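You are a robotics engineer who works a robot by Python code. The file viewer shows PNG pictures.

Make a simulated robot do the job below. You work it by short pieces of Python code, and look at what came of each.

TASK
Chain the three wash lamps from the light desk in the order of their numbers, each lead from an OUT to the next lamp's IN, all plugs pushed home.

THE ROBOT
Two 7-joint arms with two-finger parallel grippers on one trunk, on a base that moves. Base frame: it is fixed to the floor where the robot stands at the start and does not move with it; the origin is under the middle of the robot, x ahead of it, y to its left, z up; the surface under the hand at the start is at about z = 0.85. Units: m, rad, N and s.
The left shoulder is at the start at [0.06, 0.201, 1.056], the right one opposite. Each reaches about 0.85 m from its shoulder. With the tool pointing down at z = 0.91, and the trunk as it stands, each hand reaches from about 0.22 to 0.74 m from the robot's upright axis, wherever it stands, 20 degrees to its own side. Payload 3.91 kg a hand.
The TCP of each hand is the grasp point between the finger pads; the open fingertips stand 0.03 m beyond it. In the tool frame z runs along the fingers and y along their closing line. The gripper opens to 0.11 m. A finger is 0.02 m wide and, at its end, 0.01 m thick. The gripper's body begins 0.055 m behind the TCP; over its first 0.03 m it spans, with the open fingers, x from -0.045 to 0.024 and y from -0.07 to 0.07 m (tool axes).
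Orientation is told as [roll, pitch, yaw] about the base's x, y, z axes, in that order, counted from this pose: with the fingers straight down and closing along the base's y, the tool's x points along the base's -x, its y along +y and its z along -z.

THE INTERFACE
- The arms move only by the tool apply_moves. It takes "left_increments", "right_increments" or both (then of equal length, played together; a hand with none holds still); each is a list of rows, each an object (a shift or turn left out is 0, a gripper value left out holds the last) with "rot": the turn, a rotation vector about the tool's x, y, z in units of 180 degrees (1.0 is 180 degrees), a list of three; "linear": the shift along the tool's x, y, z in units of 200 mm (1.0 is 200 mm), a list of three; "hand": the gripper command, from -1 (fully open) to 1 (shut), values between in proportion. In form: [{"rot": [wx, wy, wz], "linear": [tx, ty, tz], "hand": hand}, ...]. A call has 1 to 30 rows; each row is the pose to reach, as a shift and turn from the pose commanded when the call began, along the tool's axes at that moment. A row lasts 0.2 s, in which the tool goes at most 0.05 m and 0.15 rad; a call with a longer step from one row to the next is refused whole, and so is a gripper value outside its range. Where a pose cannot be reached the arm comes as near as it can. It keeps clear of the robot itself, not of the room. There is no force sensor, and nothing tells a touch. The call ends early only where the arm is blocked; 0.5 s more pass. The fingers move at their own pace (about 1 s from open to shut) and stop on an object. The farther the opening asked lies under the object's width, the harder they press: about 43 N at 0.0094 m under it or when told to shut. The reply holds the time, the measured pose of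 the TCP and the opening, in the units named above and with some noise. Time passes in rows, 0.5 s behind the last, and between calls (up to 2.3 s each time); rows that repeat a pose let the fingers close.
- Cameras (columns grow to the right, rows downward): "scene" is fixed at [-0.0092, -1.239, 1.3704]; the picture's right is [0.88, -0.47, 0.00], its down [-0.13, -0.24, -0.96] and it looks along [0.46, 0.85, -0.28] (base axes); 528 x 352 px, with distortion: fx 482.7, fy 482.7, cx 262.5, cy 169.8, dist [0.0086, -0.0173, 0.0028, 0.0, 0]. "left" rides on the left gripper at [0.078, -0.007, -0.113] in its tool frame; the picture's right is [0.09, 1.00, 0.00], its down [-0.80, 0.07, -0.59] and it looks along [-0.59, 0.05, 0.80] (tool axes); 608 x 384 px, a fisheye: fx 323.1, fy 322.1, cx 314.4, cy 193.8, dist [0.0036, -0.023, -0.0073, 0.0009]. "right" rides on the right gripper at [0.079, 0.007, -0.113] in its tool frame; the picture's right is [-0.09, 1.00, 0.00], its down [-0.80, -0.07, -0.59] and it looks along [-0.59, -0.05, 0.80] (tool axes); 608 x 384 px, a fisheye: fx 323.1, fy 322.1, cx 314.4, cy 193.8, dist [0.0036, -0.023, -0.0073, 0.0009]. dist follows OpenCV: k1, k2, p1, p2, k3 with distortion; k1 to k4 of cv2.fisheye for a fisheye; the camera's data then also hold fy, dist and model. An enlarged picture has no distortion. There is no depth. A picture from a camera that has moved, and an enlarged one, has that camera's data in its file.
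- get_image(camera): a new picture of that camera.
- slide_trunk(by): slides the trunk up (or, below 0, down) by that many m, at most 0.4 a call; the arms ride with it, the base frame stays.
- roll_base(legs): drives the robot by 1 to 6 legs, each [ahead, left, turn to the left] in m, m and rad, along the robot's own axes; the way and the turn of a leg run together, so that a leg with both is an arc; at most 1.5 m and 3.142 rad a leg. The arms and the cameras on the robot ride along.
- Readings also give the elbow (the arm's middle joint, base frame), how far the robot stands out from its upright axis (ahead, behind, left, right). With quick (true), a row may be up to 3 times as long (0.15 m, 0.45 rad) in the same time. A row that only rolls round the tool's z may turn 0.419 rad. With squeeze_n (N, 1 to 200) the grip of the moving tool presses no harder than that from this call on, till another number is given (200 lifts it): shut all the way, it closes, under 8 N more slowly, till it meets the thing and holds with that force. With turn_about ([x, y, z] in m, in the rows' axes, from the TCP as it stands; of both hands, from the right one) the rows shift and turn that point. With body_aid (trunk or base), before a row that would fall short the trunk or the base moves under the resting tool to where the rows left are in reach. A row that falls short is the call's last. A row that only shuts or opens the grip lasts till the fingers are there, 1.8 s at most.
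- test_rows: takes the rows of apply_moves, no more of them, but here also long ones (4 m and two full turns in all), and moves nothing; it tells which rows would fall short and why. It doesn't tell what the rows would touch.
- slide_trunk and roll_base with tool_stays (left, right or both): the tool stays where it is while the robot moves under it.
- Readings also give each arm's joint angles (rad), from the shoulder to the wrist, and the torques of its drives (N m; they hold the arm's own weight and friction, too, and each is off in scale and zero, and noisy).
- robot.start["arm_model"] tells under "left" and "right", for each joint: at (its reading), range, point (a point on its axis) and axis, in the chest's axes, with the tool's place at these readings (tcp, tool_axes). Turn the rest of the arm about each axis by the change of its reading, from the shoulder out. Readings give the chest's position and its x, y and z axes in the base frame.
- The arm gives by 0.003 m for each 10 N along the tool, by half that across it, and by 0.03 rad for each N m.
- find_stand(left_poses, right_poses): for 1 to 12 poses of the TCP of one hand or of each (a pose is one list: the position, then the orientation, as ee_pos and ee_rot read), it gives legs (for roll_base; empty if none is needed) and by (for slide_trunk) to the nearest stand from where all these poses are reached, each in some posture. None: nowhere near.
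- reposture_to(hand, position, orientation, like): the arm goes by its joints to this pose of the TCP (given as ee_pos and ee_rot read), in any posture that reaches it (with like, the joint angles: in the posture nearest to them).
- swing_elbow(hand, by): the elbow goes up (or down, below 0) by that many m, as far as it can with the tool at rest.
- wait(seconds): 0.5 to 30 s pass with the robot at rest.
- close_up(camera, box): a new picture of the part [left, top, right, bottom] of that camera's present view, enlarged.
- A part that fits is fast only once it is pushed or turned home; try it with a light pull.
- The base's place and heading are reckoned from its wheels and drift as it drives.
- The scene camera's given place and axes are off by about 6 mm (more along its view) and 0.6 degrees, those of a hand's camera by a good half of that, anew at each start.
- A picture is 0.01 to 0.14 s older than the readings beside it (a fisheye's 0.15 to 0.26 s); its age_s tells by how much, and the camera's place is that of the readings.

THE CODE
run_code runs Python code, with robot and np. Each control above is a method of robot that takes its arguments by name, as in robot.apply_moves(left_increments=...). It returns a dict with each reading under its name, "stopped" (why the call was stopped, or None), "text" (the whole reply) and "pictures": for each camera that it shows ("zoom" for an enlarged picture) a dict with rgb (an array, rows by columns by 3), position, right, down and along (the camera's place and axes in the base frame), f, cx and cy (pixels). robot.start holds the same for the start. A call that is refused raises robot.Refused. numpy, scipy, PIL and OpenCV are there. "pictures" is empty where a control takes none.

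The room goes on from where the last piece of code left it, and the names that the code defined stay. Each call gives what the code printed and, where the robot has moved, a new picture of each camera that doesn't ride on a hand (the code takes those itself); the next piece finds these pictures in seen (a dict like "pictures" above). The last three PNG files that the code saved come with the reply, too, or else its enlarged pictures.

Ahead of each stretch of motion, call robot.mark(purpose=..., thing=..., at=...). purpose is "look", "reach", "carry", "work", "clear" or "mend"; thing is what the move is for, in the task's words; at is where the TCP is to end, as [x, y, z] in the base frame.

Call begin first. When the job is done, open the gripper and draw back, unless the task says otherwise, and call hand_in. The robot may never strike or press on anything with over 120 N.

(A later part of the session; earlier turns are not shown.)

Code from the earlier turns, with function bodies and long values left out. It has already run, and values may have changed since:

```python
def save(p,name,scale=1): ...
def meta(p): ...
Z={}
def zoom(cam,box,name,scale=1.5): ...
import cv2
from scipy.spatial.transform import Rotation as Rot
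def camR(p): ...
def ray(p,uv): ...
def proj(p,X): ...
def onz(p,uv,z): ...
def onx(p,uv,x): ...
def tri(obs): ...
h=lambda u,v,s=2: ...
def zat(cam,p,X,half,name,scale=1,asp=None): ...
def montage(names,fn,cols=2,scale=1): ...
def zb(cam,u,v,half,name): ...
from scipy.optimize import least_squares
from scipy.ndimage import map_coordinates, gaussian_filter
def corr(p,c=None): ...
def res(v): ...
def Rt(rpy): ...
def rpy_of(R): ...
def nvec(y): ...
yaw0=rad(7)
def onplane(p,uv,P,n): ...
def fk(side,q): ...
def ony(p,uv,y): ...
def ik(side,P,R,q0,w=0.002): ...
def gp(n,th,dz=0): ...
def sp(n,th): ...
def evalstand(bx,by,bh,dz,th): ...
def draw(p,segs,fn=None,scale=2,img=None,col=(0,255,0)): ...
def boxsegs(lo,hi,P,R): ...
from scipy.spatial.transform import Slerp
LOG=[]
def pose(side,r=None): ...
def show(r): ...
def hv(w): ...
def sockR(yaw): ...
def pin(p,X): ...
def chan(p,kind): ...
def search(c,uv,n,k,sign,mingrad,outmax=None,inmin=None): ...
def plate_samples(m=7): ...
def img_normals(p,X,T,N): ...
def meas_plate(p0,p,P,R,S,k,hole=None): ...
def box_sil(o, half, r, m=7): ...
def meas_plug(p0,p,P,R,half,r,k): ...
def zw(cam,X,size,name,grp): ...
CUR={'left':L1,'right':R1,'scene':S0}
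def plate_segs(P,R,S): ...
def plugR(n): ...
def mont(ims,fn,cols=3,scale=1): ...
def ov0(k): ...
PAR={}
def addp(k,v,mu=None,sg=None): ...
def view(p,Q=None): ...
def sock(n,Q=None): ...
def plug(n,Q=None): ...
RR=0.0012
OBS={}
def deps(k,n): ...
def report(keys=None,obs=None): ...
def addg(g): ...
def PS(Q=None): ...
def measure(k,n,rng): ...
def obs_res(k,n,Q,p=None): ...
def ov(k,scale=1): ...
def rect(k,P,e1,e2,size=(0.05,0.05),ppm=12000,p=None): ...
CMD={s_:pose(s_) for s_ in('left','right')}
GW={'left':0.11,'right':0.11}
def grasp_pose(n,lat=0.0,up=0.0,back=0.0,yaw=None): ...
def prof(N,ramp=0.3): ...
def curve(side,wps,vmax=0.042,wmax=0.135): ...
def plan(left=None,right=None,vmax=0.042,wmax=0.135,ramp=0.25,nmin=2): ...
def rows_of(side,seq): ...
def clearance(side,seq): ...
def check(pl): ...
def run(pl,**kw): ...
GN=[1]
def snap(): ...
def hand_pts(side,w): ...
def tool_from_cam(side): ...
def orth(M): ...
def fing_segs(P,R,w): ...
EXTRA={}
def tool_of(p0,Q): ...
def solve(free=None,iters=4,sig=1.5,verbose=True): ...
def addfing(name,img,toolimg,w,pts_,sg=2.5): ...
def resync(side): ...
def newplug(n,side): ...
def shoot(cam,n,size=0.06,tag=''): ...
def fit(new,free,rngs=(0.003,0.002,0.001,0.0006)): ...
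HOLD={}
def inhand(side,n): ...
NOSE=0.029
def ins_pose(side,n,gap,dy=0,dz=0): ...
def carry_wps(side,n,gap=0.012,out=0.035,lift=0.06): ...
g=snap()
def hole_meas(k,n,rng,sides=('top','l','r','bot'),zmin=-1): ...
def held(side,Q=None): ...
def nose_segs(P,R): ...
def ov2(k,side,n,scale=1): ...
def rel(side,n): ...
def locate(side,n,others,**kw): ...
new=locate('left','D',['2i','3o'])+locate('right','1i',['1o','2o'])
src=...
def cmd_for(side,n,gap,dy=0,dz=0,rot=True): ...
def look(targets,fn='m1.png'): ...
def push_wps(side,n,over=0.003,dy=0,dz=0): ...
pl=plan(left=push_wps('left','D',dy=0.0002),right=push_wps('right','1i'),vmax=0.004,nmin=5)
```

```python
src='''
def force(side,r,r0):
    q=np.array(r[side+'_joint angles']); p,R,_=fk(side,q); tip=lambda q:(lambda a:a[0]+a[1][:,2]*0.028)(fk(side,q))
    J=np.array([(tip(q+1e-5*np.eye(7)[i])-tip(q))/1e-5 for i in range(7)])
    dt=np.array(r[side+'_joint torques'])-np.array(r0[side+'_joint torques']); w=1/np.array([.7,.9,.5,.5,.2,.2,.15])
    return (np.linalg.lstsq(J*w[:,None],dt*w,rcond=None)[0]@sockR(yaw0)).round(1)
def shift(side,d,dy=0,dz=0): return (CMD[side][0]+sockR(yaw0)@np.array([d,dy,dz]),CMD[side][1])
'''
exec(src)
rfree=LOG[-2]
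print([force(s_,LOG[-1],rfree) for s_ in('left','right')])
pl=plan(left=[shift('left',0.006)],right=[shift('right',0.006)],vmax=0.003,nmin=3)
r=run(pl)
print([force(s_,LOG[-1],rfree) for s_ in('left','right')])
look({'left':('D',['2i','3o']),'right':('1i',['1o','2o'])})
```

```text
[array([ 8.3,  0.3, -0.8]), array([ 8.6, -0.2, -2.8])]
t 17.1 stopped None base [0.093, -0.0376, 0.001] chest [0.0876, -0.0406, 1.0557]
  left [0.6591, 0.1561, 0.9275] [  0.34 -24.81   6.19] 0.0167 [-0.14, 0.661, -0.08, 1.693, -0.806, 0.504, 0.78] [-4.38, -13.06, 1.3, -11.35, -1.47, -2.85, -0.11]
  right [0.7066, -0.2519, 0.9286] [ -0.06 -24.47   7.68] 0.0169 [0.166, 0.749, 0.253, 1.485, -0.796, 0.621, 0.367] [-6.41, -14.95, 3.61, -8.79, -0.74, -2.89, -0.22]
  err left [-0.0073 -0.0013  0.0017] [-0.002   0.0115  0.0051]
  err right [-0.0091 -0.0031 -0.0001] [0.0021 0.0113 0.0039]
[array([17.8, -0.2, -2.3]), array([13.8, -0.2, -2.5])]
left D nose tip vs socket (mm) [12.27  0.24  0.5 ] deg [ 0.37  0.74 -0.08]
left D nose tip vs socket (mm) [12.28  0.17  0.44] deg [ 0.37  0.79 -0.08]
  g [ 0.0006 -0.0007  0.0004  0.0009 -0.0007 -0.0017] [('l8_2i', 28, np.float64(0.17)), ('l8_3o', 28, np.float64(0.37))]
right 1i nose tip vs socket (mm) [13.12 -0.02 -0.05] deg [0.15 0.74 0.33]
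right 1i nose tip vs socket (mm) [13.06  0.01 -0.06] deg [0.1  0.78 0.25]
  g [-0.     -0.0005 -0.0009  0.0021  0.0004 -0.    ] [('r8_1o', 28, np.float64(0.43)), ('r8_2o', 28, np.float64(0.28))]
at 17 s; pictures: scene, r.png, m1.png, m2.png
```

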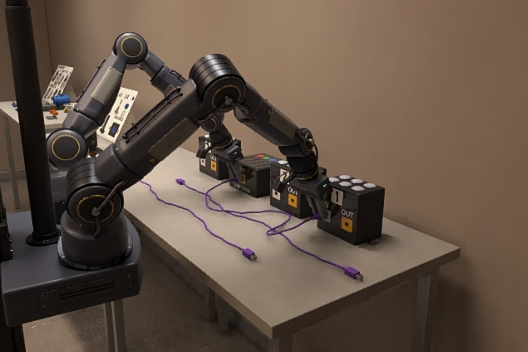

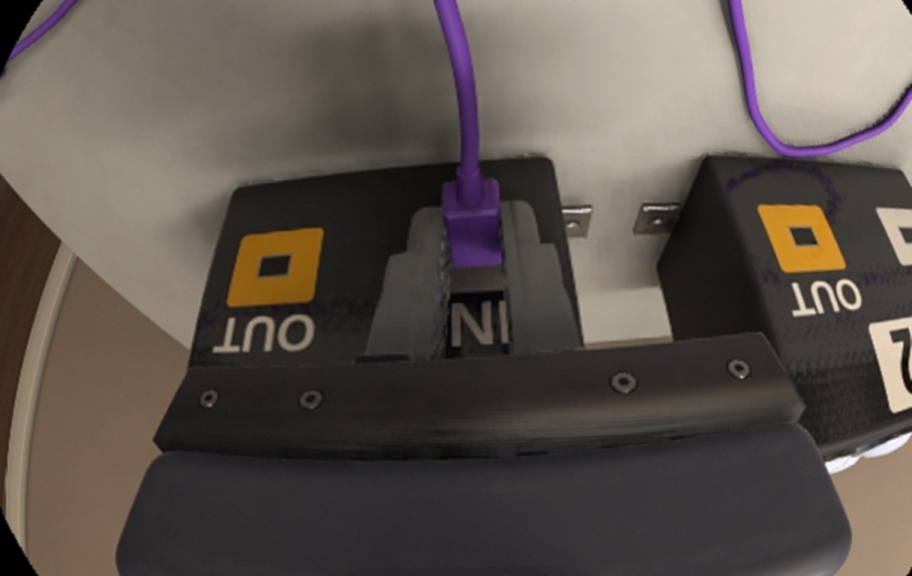

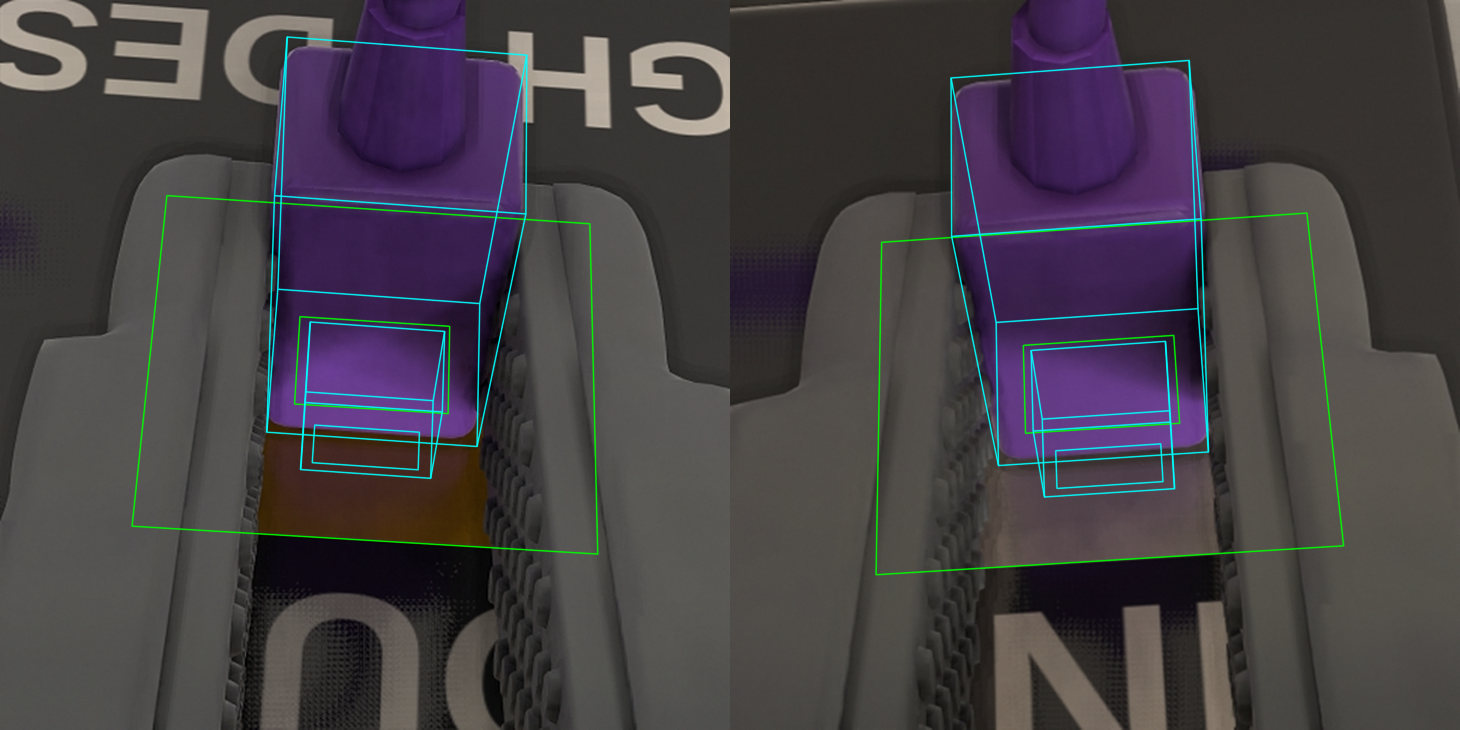

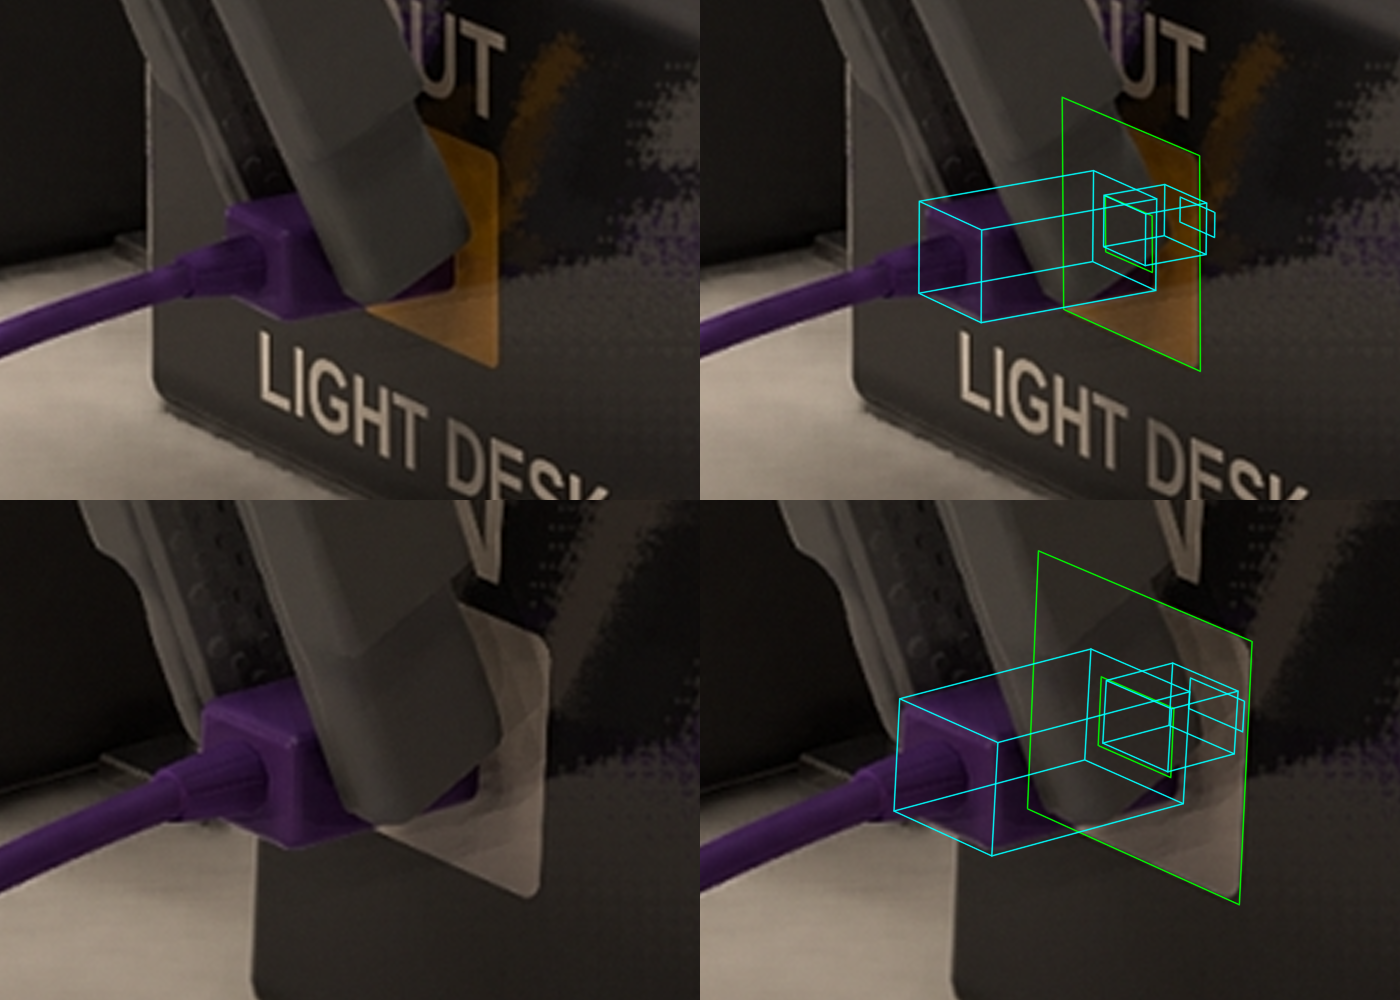

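```python
src='''
def depth(ks,n,d0=0.0125,free=True,verbose=True):
    """fit a plug that sits in socket n to pictures ks; returns nose depth etc."""
    S,Rs=sock(n); x=np.array([d0,0,0,0,0.])
    def PR(x):
        R=Rs@Rot.from_euler('xyz',[0,x[3],x[4]]).as_matrix(); return S+Rs@np.array([x[0],x[1],x[2]])-R[:,0]*NOSE,R
    for rng in(0.0025,0.0012,0.0008):
        ob=[]
        for k in ks:
            p=view(Z[k]);P,R=PR(x); ob.append((p,meas_plug(Z[k],p,P,R,PAR['half'],RR,max(3,rng*p['f']/((P-p['position'])@p['along'])))))
        def f(x):
            P,R=PR(x); return np.concatenate([((pin(p,(o['U']*(PAR['half']-RR)+RR*o['N'])@R.T+P)-o['m'])*o['n']).sum(1)+PAR['bias'][1] for p,o in ob]+[x[1:]/[.0001,.0003,.01,.002]])
        s=least_squares(f,x,loss='cauchy',f_scale=0.7,x_scale=1e-3);x=s.x
    if verbose: print(ks,n,'depth mm',(x[:3]*1000).round(2),'deg',np.degrees(x[3:]).round(2),'n',len(s.fun)-4,'med',np.median(np.abs(s.fun)).round(2))
    return x
'''
exec(src)
for n in('D','1i'):
    for gg,d0 in((6,-0.002),(7,0.011),(8,0.0125)): depth([f's{gg}_{n}'],n,d0)
```

```text
['s6_D'] D depth mm [-2.41 -0.   -0.75] deg [0.02 0.  ] n 23 med 0.18
['s7_D'] D depth mm [12.62  0.    0.05] deg [ 0.74 -0.  ] n 23 med 0.16
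['s8_D'] D depth mm [12.67  0.    0.02] deg [ 1.11 -0.  ] n 23 med 0.17
['s6_1i'] 1i depth mm [-1.89  0.    0.06] deg [0.65 0.  ] n 23 med 0.24
['s7_1i'] 1i depth mm [11.27  0.    0.07] deg [0.81 0.  ] n 23 med 0.28
['s8_1i'] 1i depth mm [12.97  0.    0.08] deg [0.91 0.  ] n 22 med 0.26
at 17 s; pictures: none, as the robot has not moved
```

```python
src='''
def sdepth(ns,d0=0.0125):
    GN[0]+=1; out=[]
    for n in ns:
        ks=f's{GN[0]}_{n}'; zw('scene',sock(n)[0]-nvec(yaw0)*0.015,0.06,ks,None); depth([ks],n,d0)
        out.append(cv2.resize(Z[ks]['rgb'],None,fx=3,fy=3,interpolation=cv2.INTER_CUBIC)[280:780,450:1150])
    mont(out,'m2.png',2)
'''
exec(src)
pl=plan(left=[shift('left',0.004)],right=[shift('right',0.006)],vmax=0.003,nmin=2)
r=run(pl)
print([force(s_,LOG[-1],rfree) for s_ in('left','right')])
sdepth(['D','1i'])
```

```text
t 17.9 stopped None base [0.0928, -0.0376, 0.001] chest [0.0846, -0.0401, 1.0561]
  left [0.6593, 0.1561, 0.9277] [  0.34 -24.41   6.13] 0.0167 [-0.131, 0.668, -0.072, 1.679, -0.796, 0.517, 0.766] [-4.06, -14.84, 0.63, -14.5, -2.06, -3.61, -0.1]
  right [0.7069, -0.2518, 0.9289] [ -0.06 -23.78   7.51] 0.0169 [0.166, 0.759, 0.26, 1.464, -0.787, 0.644, 0.354] [-8.77, -15.61, 4.25, -12.95, -1.32, -5.04, -0.14]
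  err left [-0.011  -0.0018  0.0019] [-0.0027  0.0185  0.0041]
  err right [-0.0148 -0.0037  0.0002] [0.0005 0.0232 0.0009]
[array([23.6,  1.2, -0.5]), array([25.3, -0.5, -3. ])]
['s9_D'] D depth mm [12.7 -0.   0. ] deg [1.45 0.  ] n 23 med 0.21
['s9_1i'] 1i depth mm [13.07  0.    0.04] deg [1.44 0.  ] n 22 med 0.25
at 18 s; pictures: scene, m2.png
```

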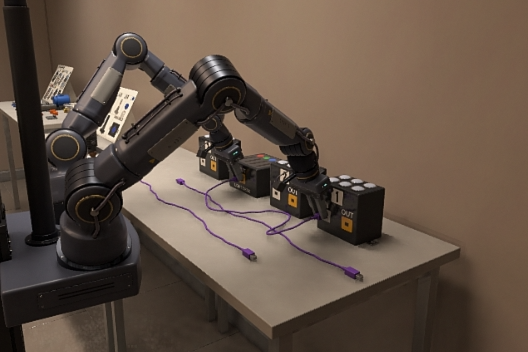

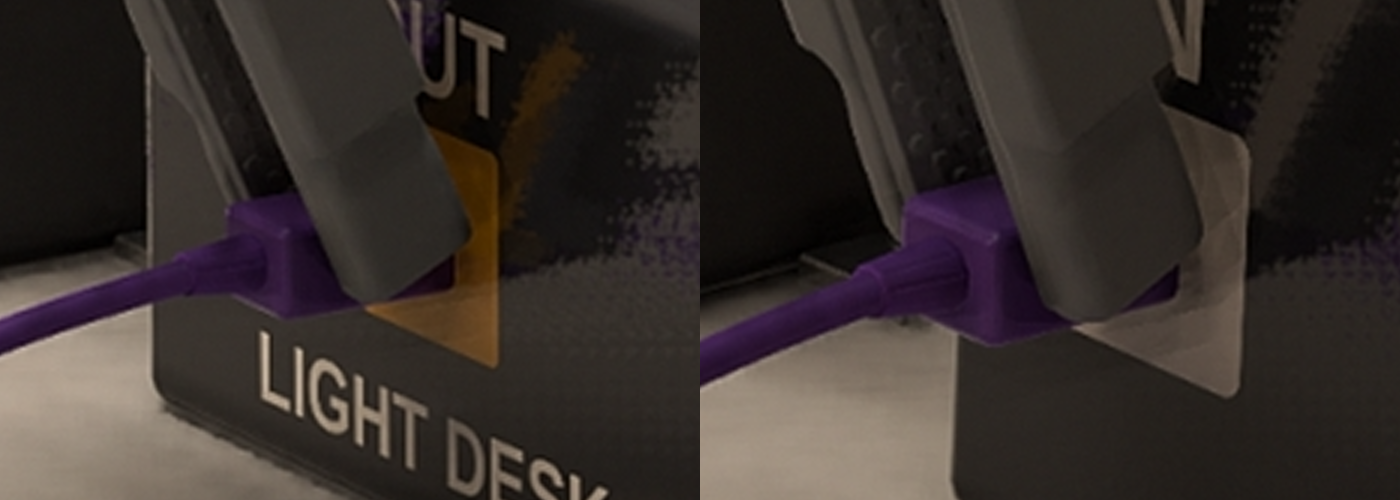

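```python
pl=plan(left=[shift('left',-0.0136-0.0032)],right=[shift('right',-0.0152-0.0032)],vmax=0.006,nmin=3)
robot.mark(purpose='work',thing='try the first lead\'s plugs with a light pull',at=pl['left'][-1][0].round(4).tolist())
r=run(pl)
print([force(s_,LOG[-1],rfree) for s_ in('left','right')])
sdepth(['D','1i'])
g=snap()
```

```text
t 19.0 stopped None base [0.0902, -0.0331, -0.0] chest [0.0937, -0.0382, 1.0558]
  left [0.6585, 0.1562, 0.9269] [  0.23 -25.73   6.02] 0.0167 [-0.164, 0.642, -0.11, 1.731, -0.834, 0.464, 0.817] [-4.97, -11.44, 0.95, -2.82, -0.1, 0.03, 0.01]
  right [0.705, -0.2517, 0.9278] [  0.11 -25.44   7.68] 0.0169 [0.162, 0.724, 0.239, 1.529, -0.808, 0.579, 0.387] [-5.8, -14.39, 1.59, -2.11, 0.13, 0.72, -0.15]
  err left [0.0048 0.0004 0.0011] [-0.0021 -0.0046  0.0012]
  err right [ 0.0016 -0.0014 -0.0009] [ 0.007  -0.0051  0.0052]
[array([-2.6,  1. , -0.4]), array([-6.4,  0.4,  0.5])]
['s10_D'] D depth mm [12.62  0.    0.07] deg [ 0.23 -0.  ] n 23 med 0.25
['s10_1i'] 1i depth mm [12.98  0.    0.06] deg [0.11 0.  ] n 23 med 0.22
at 19 s; pictures: scene, m2.png, l.png, r.png
```

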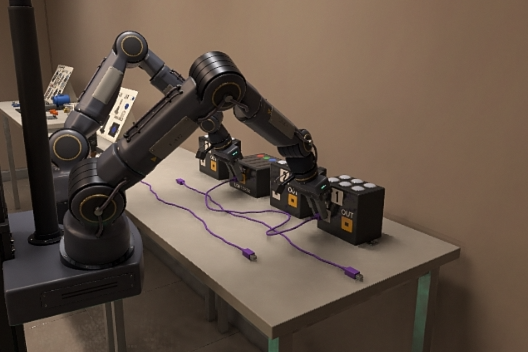

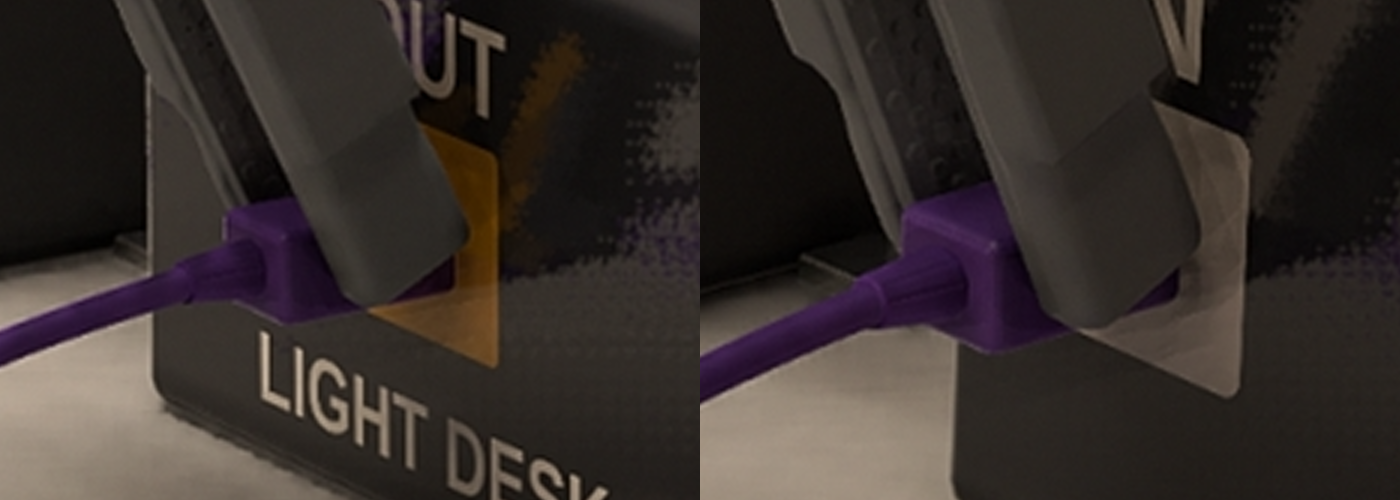

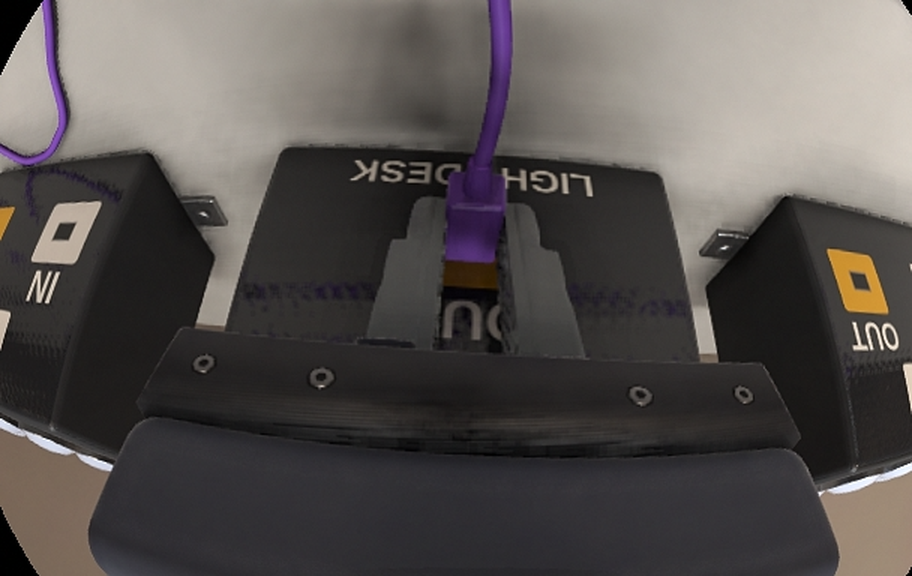

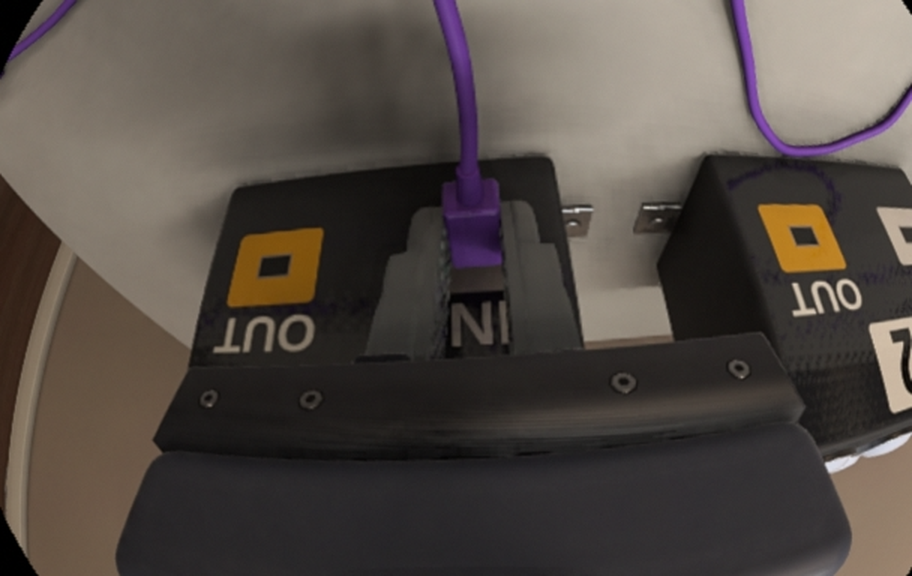

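```python
z=zb('scene',270,220,110,'s_over'); z['cam']='scene'; save(z,'ov.png',2.4)
def refind(n,n2,rngs=(0.004,0.002,0.001)):
    addp('plug_'+n2,PAR['plug_'+n],sg=[.02,.02,.3,.00005,.003]); k=shoot('scene',n2); fit([(k,n2)],['plug_'+n2],rngs); print(n,PAR['plug_'+n].round(4),PAR['plug_'+n2].round(4),len(OBS[(k,n2)]['U'])); return k
ks=[refind('BL','BL2'),refind('BR','BR2')]
mont([ov(k,1.3) for k in ks],'m1.png',2)
```

```text
BL [ 0.532   0.3462  1.7066 -0.     -0.0005] [ 0.5321  0.3466  1.7013 -0.     -0.0011] 47
BR [ 0.6432 -0.4769 -1.4386 -0.     -0.001 ] [ 0.6433 -0.4768 -1.4421 -0.     -0.0019] 33
at 19 s; pictures: ov.png, m1.png
```

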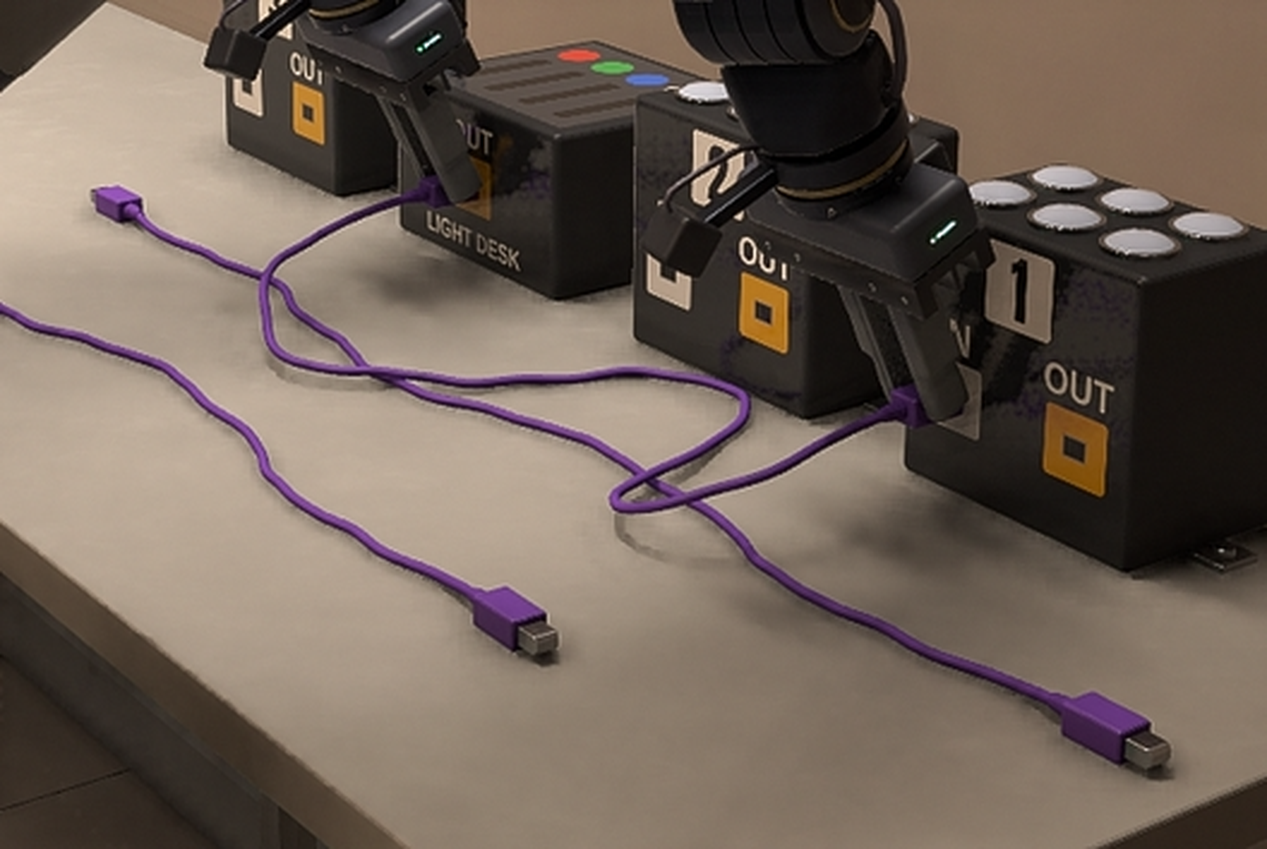

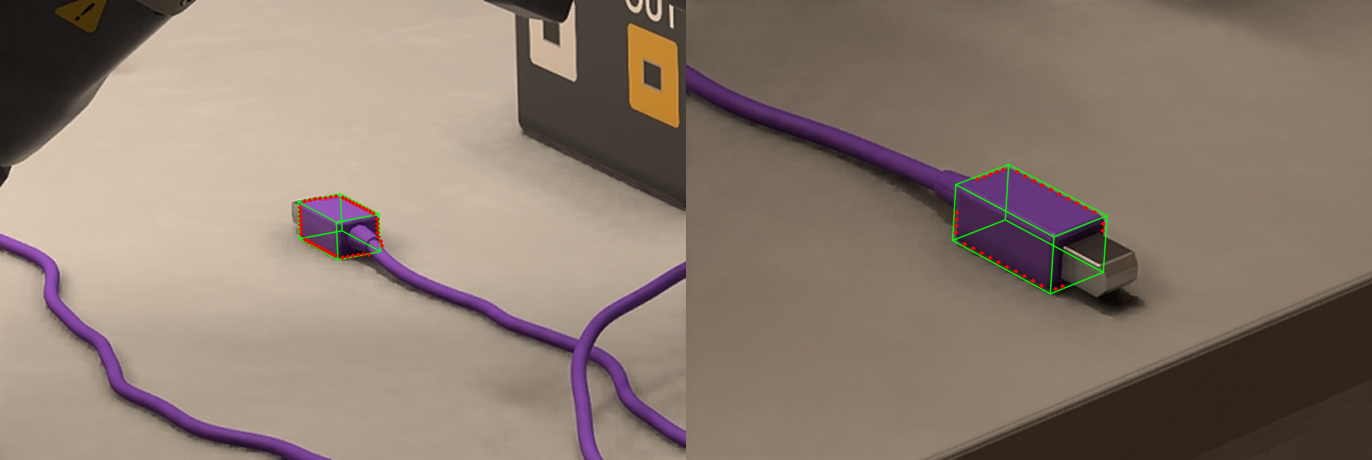

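```python
src='''
def leave_wps(side,n,w=0.045,hover=0.035):
    P0_,R0_=CMD[side]; P1,R1_=grasp_pose(n,up=hover,back=0.001); sl=Slerp([0,1],Rot.from_matrix([R0_,R1_])); n0=nvec(yaw0)
    a=P0_+[0,0,0.03]-n0*0.016
    m=0.5*(a+P1); m[2]=0.975; m=m-n0*max(0,(m-P0_)@n0+0.06)
    e=P1+0.1*(P0_-P1)*[1,1,0]+[0,0,0.025]
    return [(a,sl(0.0).as_matrix(),w),(m,sl(0.5).as_matrix(),w),(e,sl(0.93).as_matrix(),w),(P1,R1_,w)]
def leave_plan(nl_,nr_,w=0.045):
    old=dict(GW); GW.update(left=w,right=w)
    pl=plan(left=leave_wps('left',nl_,w),right=leave_wps('right',nr_,w),vmax=0.04,wmax=0.13,ramp=0.22)
    GW.update(old)
    for s_ in pl: pl[s_].insert(0,(*CMD[s_],w))
    return pl
'''
exec(src)
pl=leave_plan('BL','BR')
check(pl)
for s_ in pl:
    print(np.array([np.r_[P,np.degrees(rpy_of(R))] for P,R,w in pl[s_]]).round(3))
```

```text
left 18 rows {'fing-table': (0.037, 17), 'fing-box': (0.0076, 0), 'body-table': (0.1081, 17), 'body-box': (0.0461, 0), 'cam-table': (0.1147, 17), 'cam-box': (0.1037, 17)}
right 18 rows {'fing-table': (0.037, 17), 'fing-box': (0.0082, 0), 'body-table': (0.1081, 17), 'body-box': (0.0126, 0), 'cam-table': (0.1147, 17), 'cam-box': (0.0959, 17)}
hand gap 0.296
every row is in reach
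[[  0.654   0.156   0.926   0.39  -25.476   5.879]
 [  0.651   0.155   0.931   0.39  -25.476   5.879]
 [  0.642   0.154   0.95    0.39  -25.476   5.879]
 [  0.622   0.161   0.964   0.361 -25.472   9.622]
 [  0.612   0.175   0.969   0.307 -25.459  16.63 ]
 [  0.605   0.189   0.971   0.255 -25.44   23.73 ]
 [  0.6     0.203   0.973   0.205 -25.415  30.829]
 [  0.594   0.217   0.974   0.159 -25.385  37.926]
 [  0.589   0.231   0.975   0.118 -25.351  45.021]
 [  0.582   0.244   0.975   0.082 -25.311  52.114]
 [  0.576   0.257   0.974   0.052 -25.269  59.204]
 [  0.57    0.269   0.971   0.027 -25.223  66.291]
 [  0.564   0.281   0.966   0.009 -25.174  73.376]
 [  0.558   0.294   0.958  -0.002 -25.124  80.458]
 [  0.551   0.308   0.949  -0.006 -25.074  87.428]
 [  0.543   0.321   0.938  -0.004 -25.032  93.309]
 [  0.536   0.331   0.923  -0.001 -25.007  96.786]
 [  0.534   0.334   0.919   0.    -25.     97.78 ]]
[[  0.703  -0.25    0.929  -0.282 -25.094   7.549]
 [  0.701  -0.25    0.934  -0.282 -25.094   7.549]
 [  0.692  -0.251   0.952  -0.282 -25.094   7.549]
 [  0.677  -0.264   0.966  -0.269 -25.099   3.765]
 [  0.67   -0.281   0.97   -0.245 -25.106  -3.089]
 [  0.666  -0.297   0.972  -0.22  -25.11  -10.034]
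 [  0.663  -0.313   0.973  -0.194 -25.112 -16.979]
 [  0.661  -0.329   0.974  -0.168 -25.11  -23.925]
 [  0.658  -0.345   0.975  -0.143 -25.106 -30.87 ]
 [  0.656  -0.36    0.975  -0.118 -25.1   -37.814]
 [  0.654  -0.375   0.974  -0.095 -25.09  -44.759]
 [  0.653  -0.389   0.971  -0.073 -25.078 -51.702]
 [  0.652  -0.403   0.965  -0.052 -25.064 -58.645]
 [  0.651  -0.417   0.958  -0.034 -25.047 -65.587]
 [  0.649  -0.434   0.949  -0.018 -25.029 -72.421]
 [  0.646  -0.45    0.938  -0.007 -25.013 -78.188]
 [  0.643  -0.462   0.923  -0.001 -25.003 -81.483]
 [  0.642  -0.465   0.919  -0.    -25.    -82.424]]
at 19 s; pictures: scene
```

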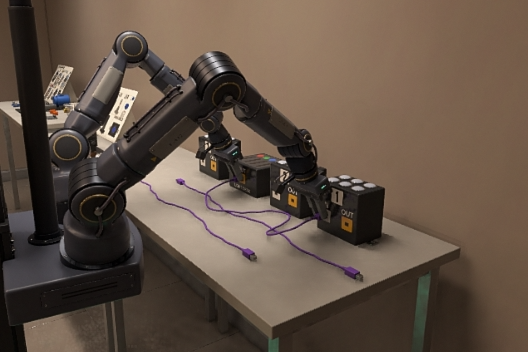

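```python
robot.mark(purpose='reach',thing='plugs of the second lead',at=grasp_pose('BL',back=0.001)[0].round(4).tolist())
r=run(pl); g=snap()
sdepth(['D','1i'])
GN[0]=GN[0]
for n in('BL','BR'): addp('plug_'+n+'h',PAR['plug_'+n],sg=[.0005,.0005,.02,.00005,.003])
new=[(shoot('left','BLh'),'BLh'),(shoot('right','BRh'),'BRh')]
fit(new,['plug_BLh','plug_BRh','g_'+CUR['left']['grp'],'g_'+CUR['right']['grp']])
report(['plug_BLh','plug_BRh','g_'+CUR['left']['grp'],'g_'+CUR['right']['grp']],new)
mont([ov(k) for k,n in new],'m1.png',2)
```

```text
t 23.5 stopped None base [0.0881, -0.039, -0.003] chest [0.0914, -0.0387, 1.0548]
  left [0.5349, 0.3344, 0.9184] [  0.   -24.92  98.09] 0.0448 [-0.239, 0.6, -0.534, 1.787, -0.677, 0.838, 1.986] [-4.28, -10.69, -0.28, -3.71, -0.42, 0.04, -0.05]
  right [0.6412, -0.4671, 0.9167] [  0.06 -24.81 -82.22] 0.0446 [0.075, 0.735, -0.26, 1.388, -0.744, 0.895, 1.618] [-5.35, -14.36, -0.3, -5.16, -0.37, 0.12, -0.18]
  err left [ 0.0013  0.0001 -0.0001] [-0.0013 -0.0002  0.0054]
  err right [-0.0005 -0.0021 -0.0018] [ 0.0034 -0.0005  0.004 ]
['s13_D'] D depth mm [12.56  0.    0.33] deg [-0.12 -0.  ] n 44 med 0.38
['s13_1i'] 1i depth mm [12.24  0.01  0.11] deg [ 0.39 -0.  ] n 8 med 0.34
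plug_BLh [0.5315, 0.34593, 1.70957, -0.0, -0.00012] +- [0.00041, 0.00042, 0.00228, 5e-05, 0.00295]
plug_BRh [0.6428, -0.47673, -1.43817, 1e-05, 0.00058] +- [0.00041, 0.00041, 0.00184, 5e-05, 0.00289]
g_L12 [0.00102, 0.00043, -0.00019, 0.00012, -0.00016, -0.00043] +- [0.00043, 0.00046, 0.00028, 0.00115, 0.00116, 0.00118]
g_R12 [0.00087, -0.00042, -0.00304, 0.00075, -0.00041, 0.00031] +- [0.00043, 0.00043, 0.00022, 0.00114, 0.00114, 0.00118]
[('l13_BLh', 'BLh', 36, 0.23), ('r13_BRh', 'BRh', 43, 0.28)]
at 23 s; pictures: scene, r.png, m2.png, m1.png
```

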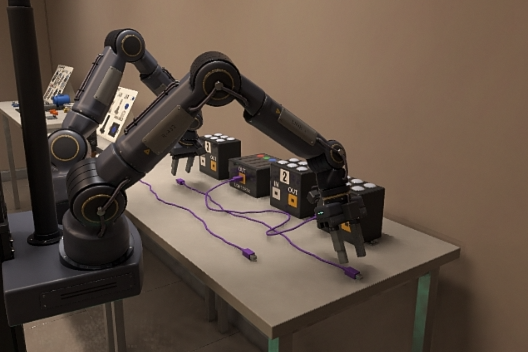

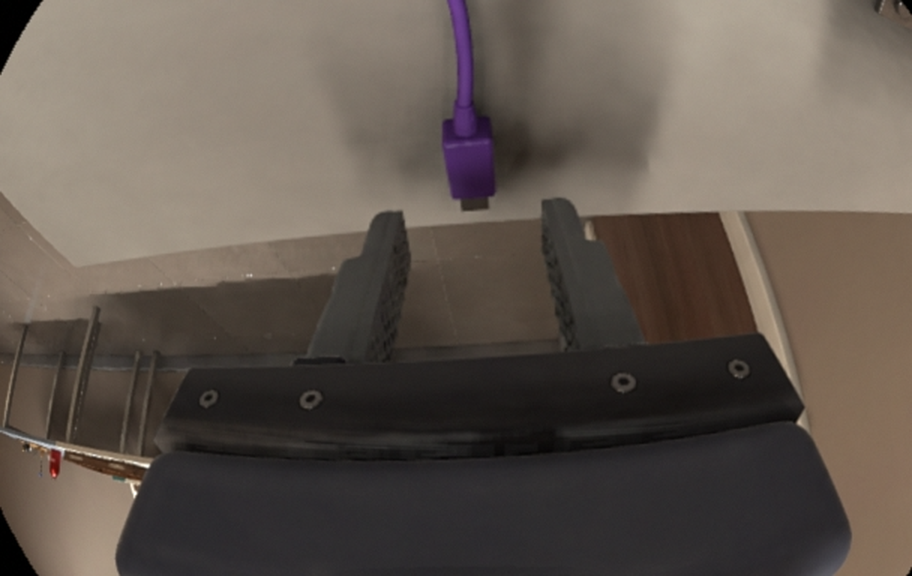

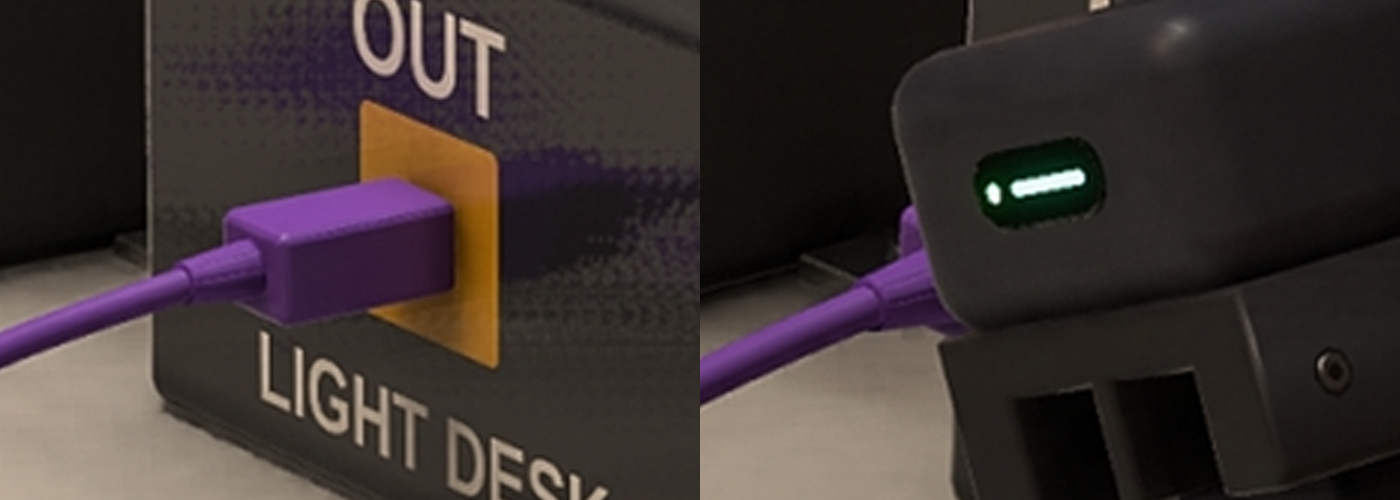

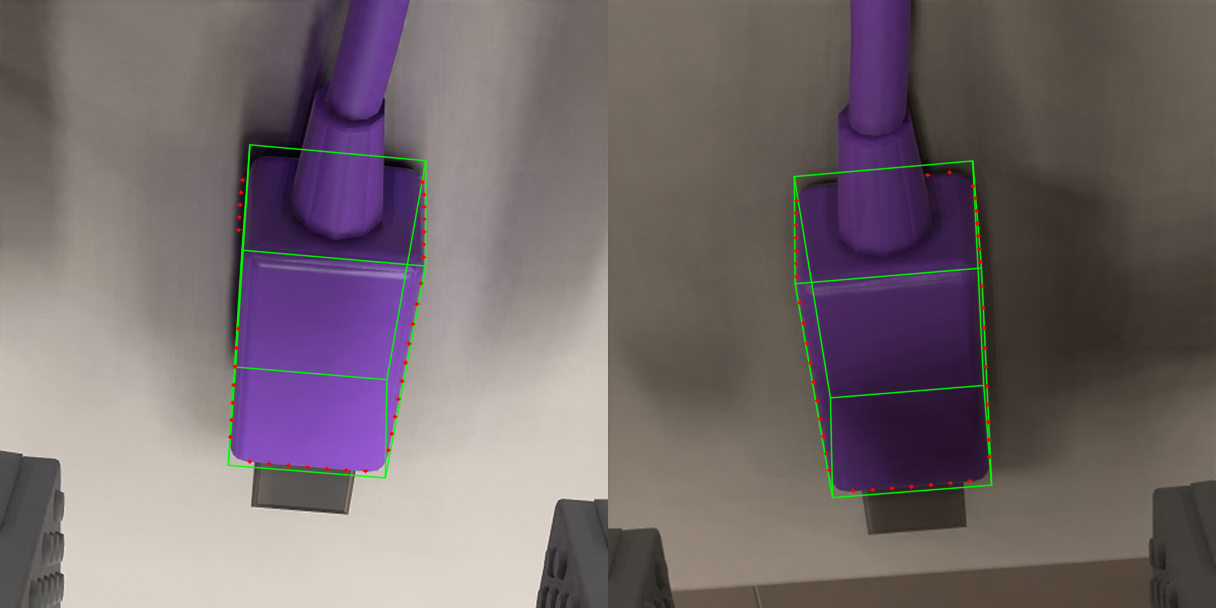

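```python
src='''
def descend(nl_,nr_,dz=(0,0)):
    gl=grasp_pose(nl_,back=0.001,up=dz[0]); gr=grasp_pose(nr_,back=0.001,up=dz[1])
    pl=plan(left=[(*gl,GW['left'])],right=[(*gr,GW['right'])],vmax=0.014,ramp=0.4)
    pl['left'].append((*gl,0.0)); pl['right'].append((*gr,0.0)); return pl
def grip_measure(nl_,nr_):
    g=snap(); newplug(nl_,'left');newplug(nr_,'right')
    new=[(shoot('left',nl_),nl_),(shoot('right',nr_),nr_),(shoot('scene',nl_),nl_),(shoot('scene',nr_),nr_)]
    fit(new,['plug_'+nl_,'plug_'+nr_,f'g_L{g}',f'g_R{g}'])
    report(['plug_'+nl_,'plug_'+nr_,f'g_L{g}',f'g_R{g}'],new)
    inhand('left',nl_);inhand('right',nr_)
    mont([ov(k) for k,n in new],'m1.png',2)
'''
exec(src)
pl=descend('BL','BR',dz=(0,0.0003)); r=run(pl)
grip_measure('BLg','BRg')
```

```text
t 25.5 stopped None base [0.0881, -0.039, -0.003] chest [0.0915, -0.0387, 1.0549]
  left [0.5353, 0.3336, 0.8825] [  0.11 -25.04  97.98] 0.0167 [-0.192, 0.679, -0.511, 1.794, -0.709, 0.757, 2.046] [-4.85, -11.21, -0.37, -3.48, -0.29, 0.15, 0.0]
  right [0.6413, -0.4645, 0.8831] [ -0.11 -24.75 -82.22] 0.017 [0.087, 0.803, -0.279, 1.395, -0.756, 0.827, 1.656] [-6.14, -16.05, -0.65, -4.35, -0.46, -0.04, -0.13]
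  err left [ 0.0017 -0.0007 -0.001 ] [0.0004 0.0019 0.0043]
  err right [-0.0004  0.0005 -0.0007] [0.0041 0.0024 0.0027]
plug_BLg [0.53326, 0.34749, 1.71357, -5e-05, -0.02292] +- [0.0002, 0.00051, 0.00245, 0.00016, 0.00425]
plug_BRg [0.64387, -0.47659, -1.43151, 0.00019, -0.01551] +- [0.00024, 0.00029, 0.00188, 0.00017, 0.00322]
g_L14 [0.00068, -4e-05, 0.00115, -0.00077, 0.00046, -0.00014] +- [0.00026, 0.0005, 0.00027, 0.00115, 0.00117, 0.00117]
g_R14 [0.00063, 0.00158, 0.00059, 0.00066, 0.00013, 0.00036] +- [0.00029, 0.00032, 0.00025, 0.00115, 0.00114, 0.00117]
[('l14_BLg', 'BLg', 27, 1.34), ('r14_BRg', 'BRg', 44, 2.04), ('s14_BLg', 'BLg', 23, 0.32), ('s14_BRg', 'BRg', 16, 0.31)]
left BLg plug in level hand frame [ 0.0145 -0.     -0.0263] [-0.12 -1.45  0.41]
right BRg plug in level hand frame [ 0.0121  0.     -0.0255] [ 0.01 -1.04  0.15]
at 26 s; pictures: scene, l.png, r.png, m1.png
```

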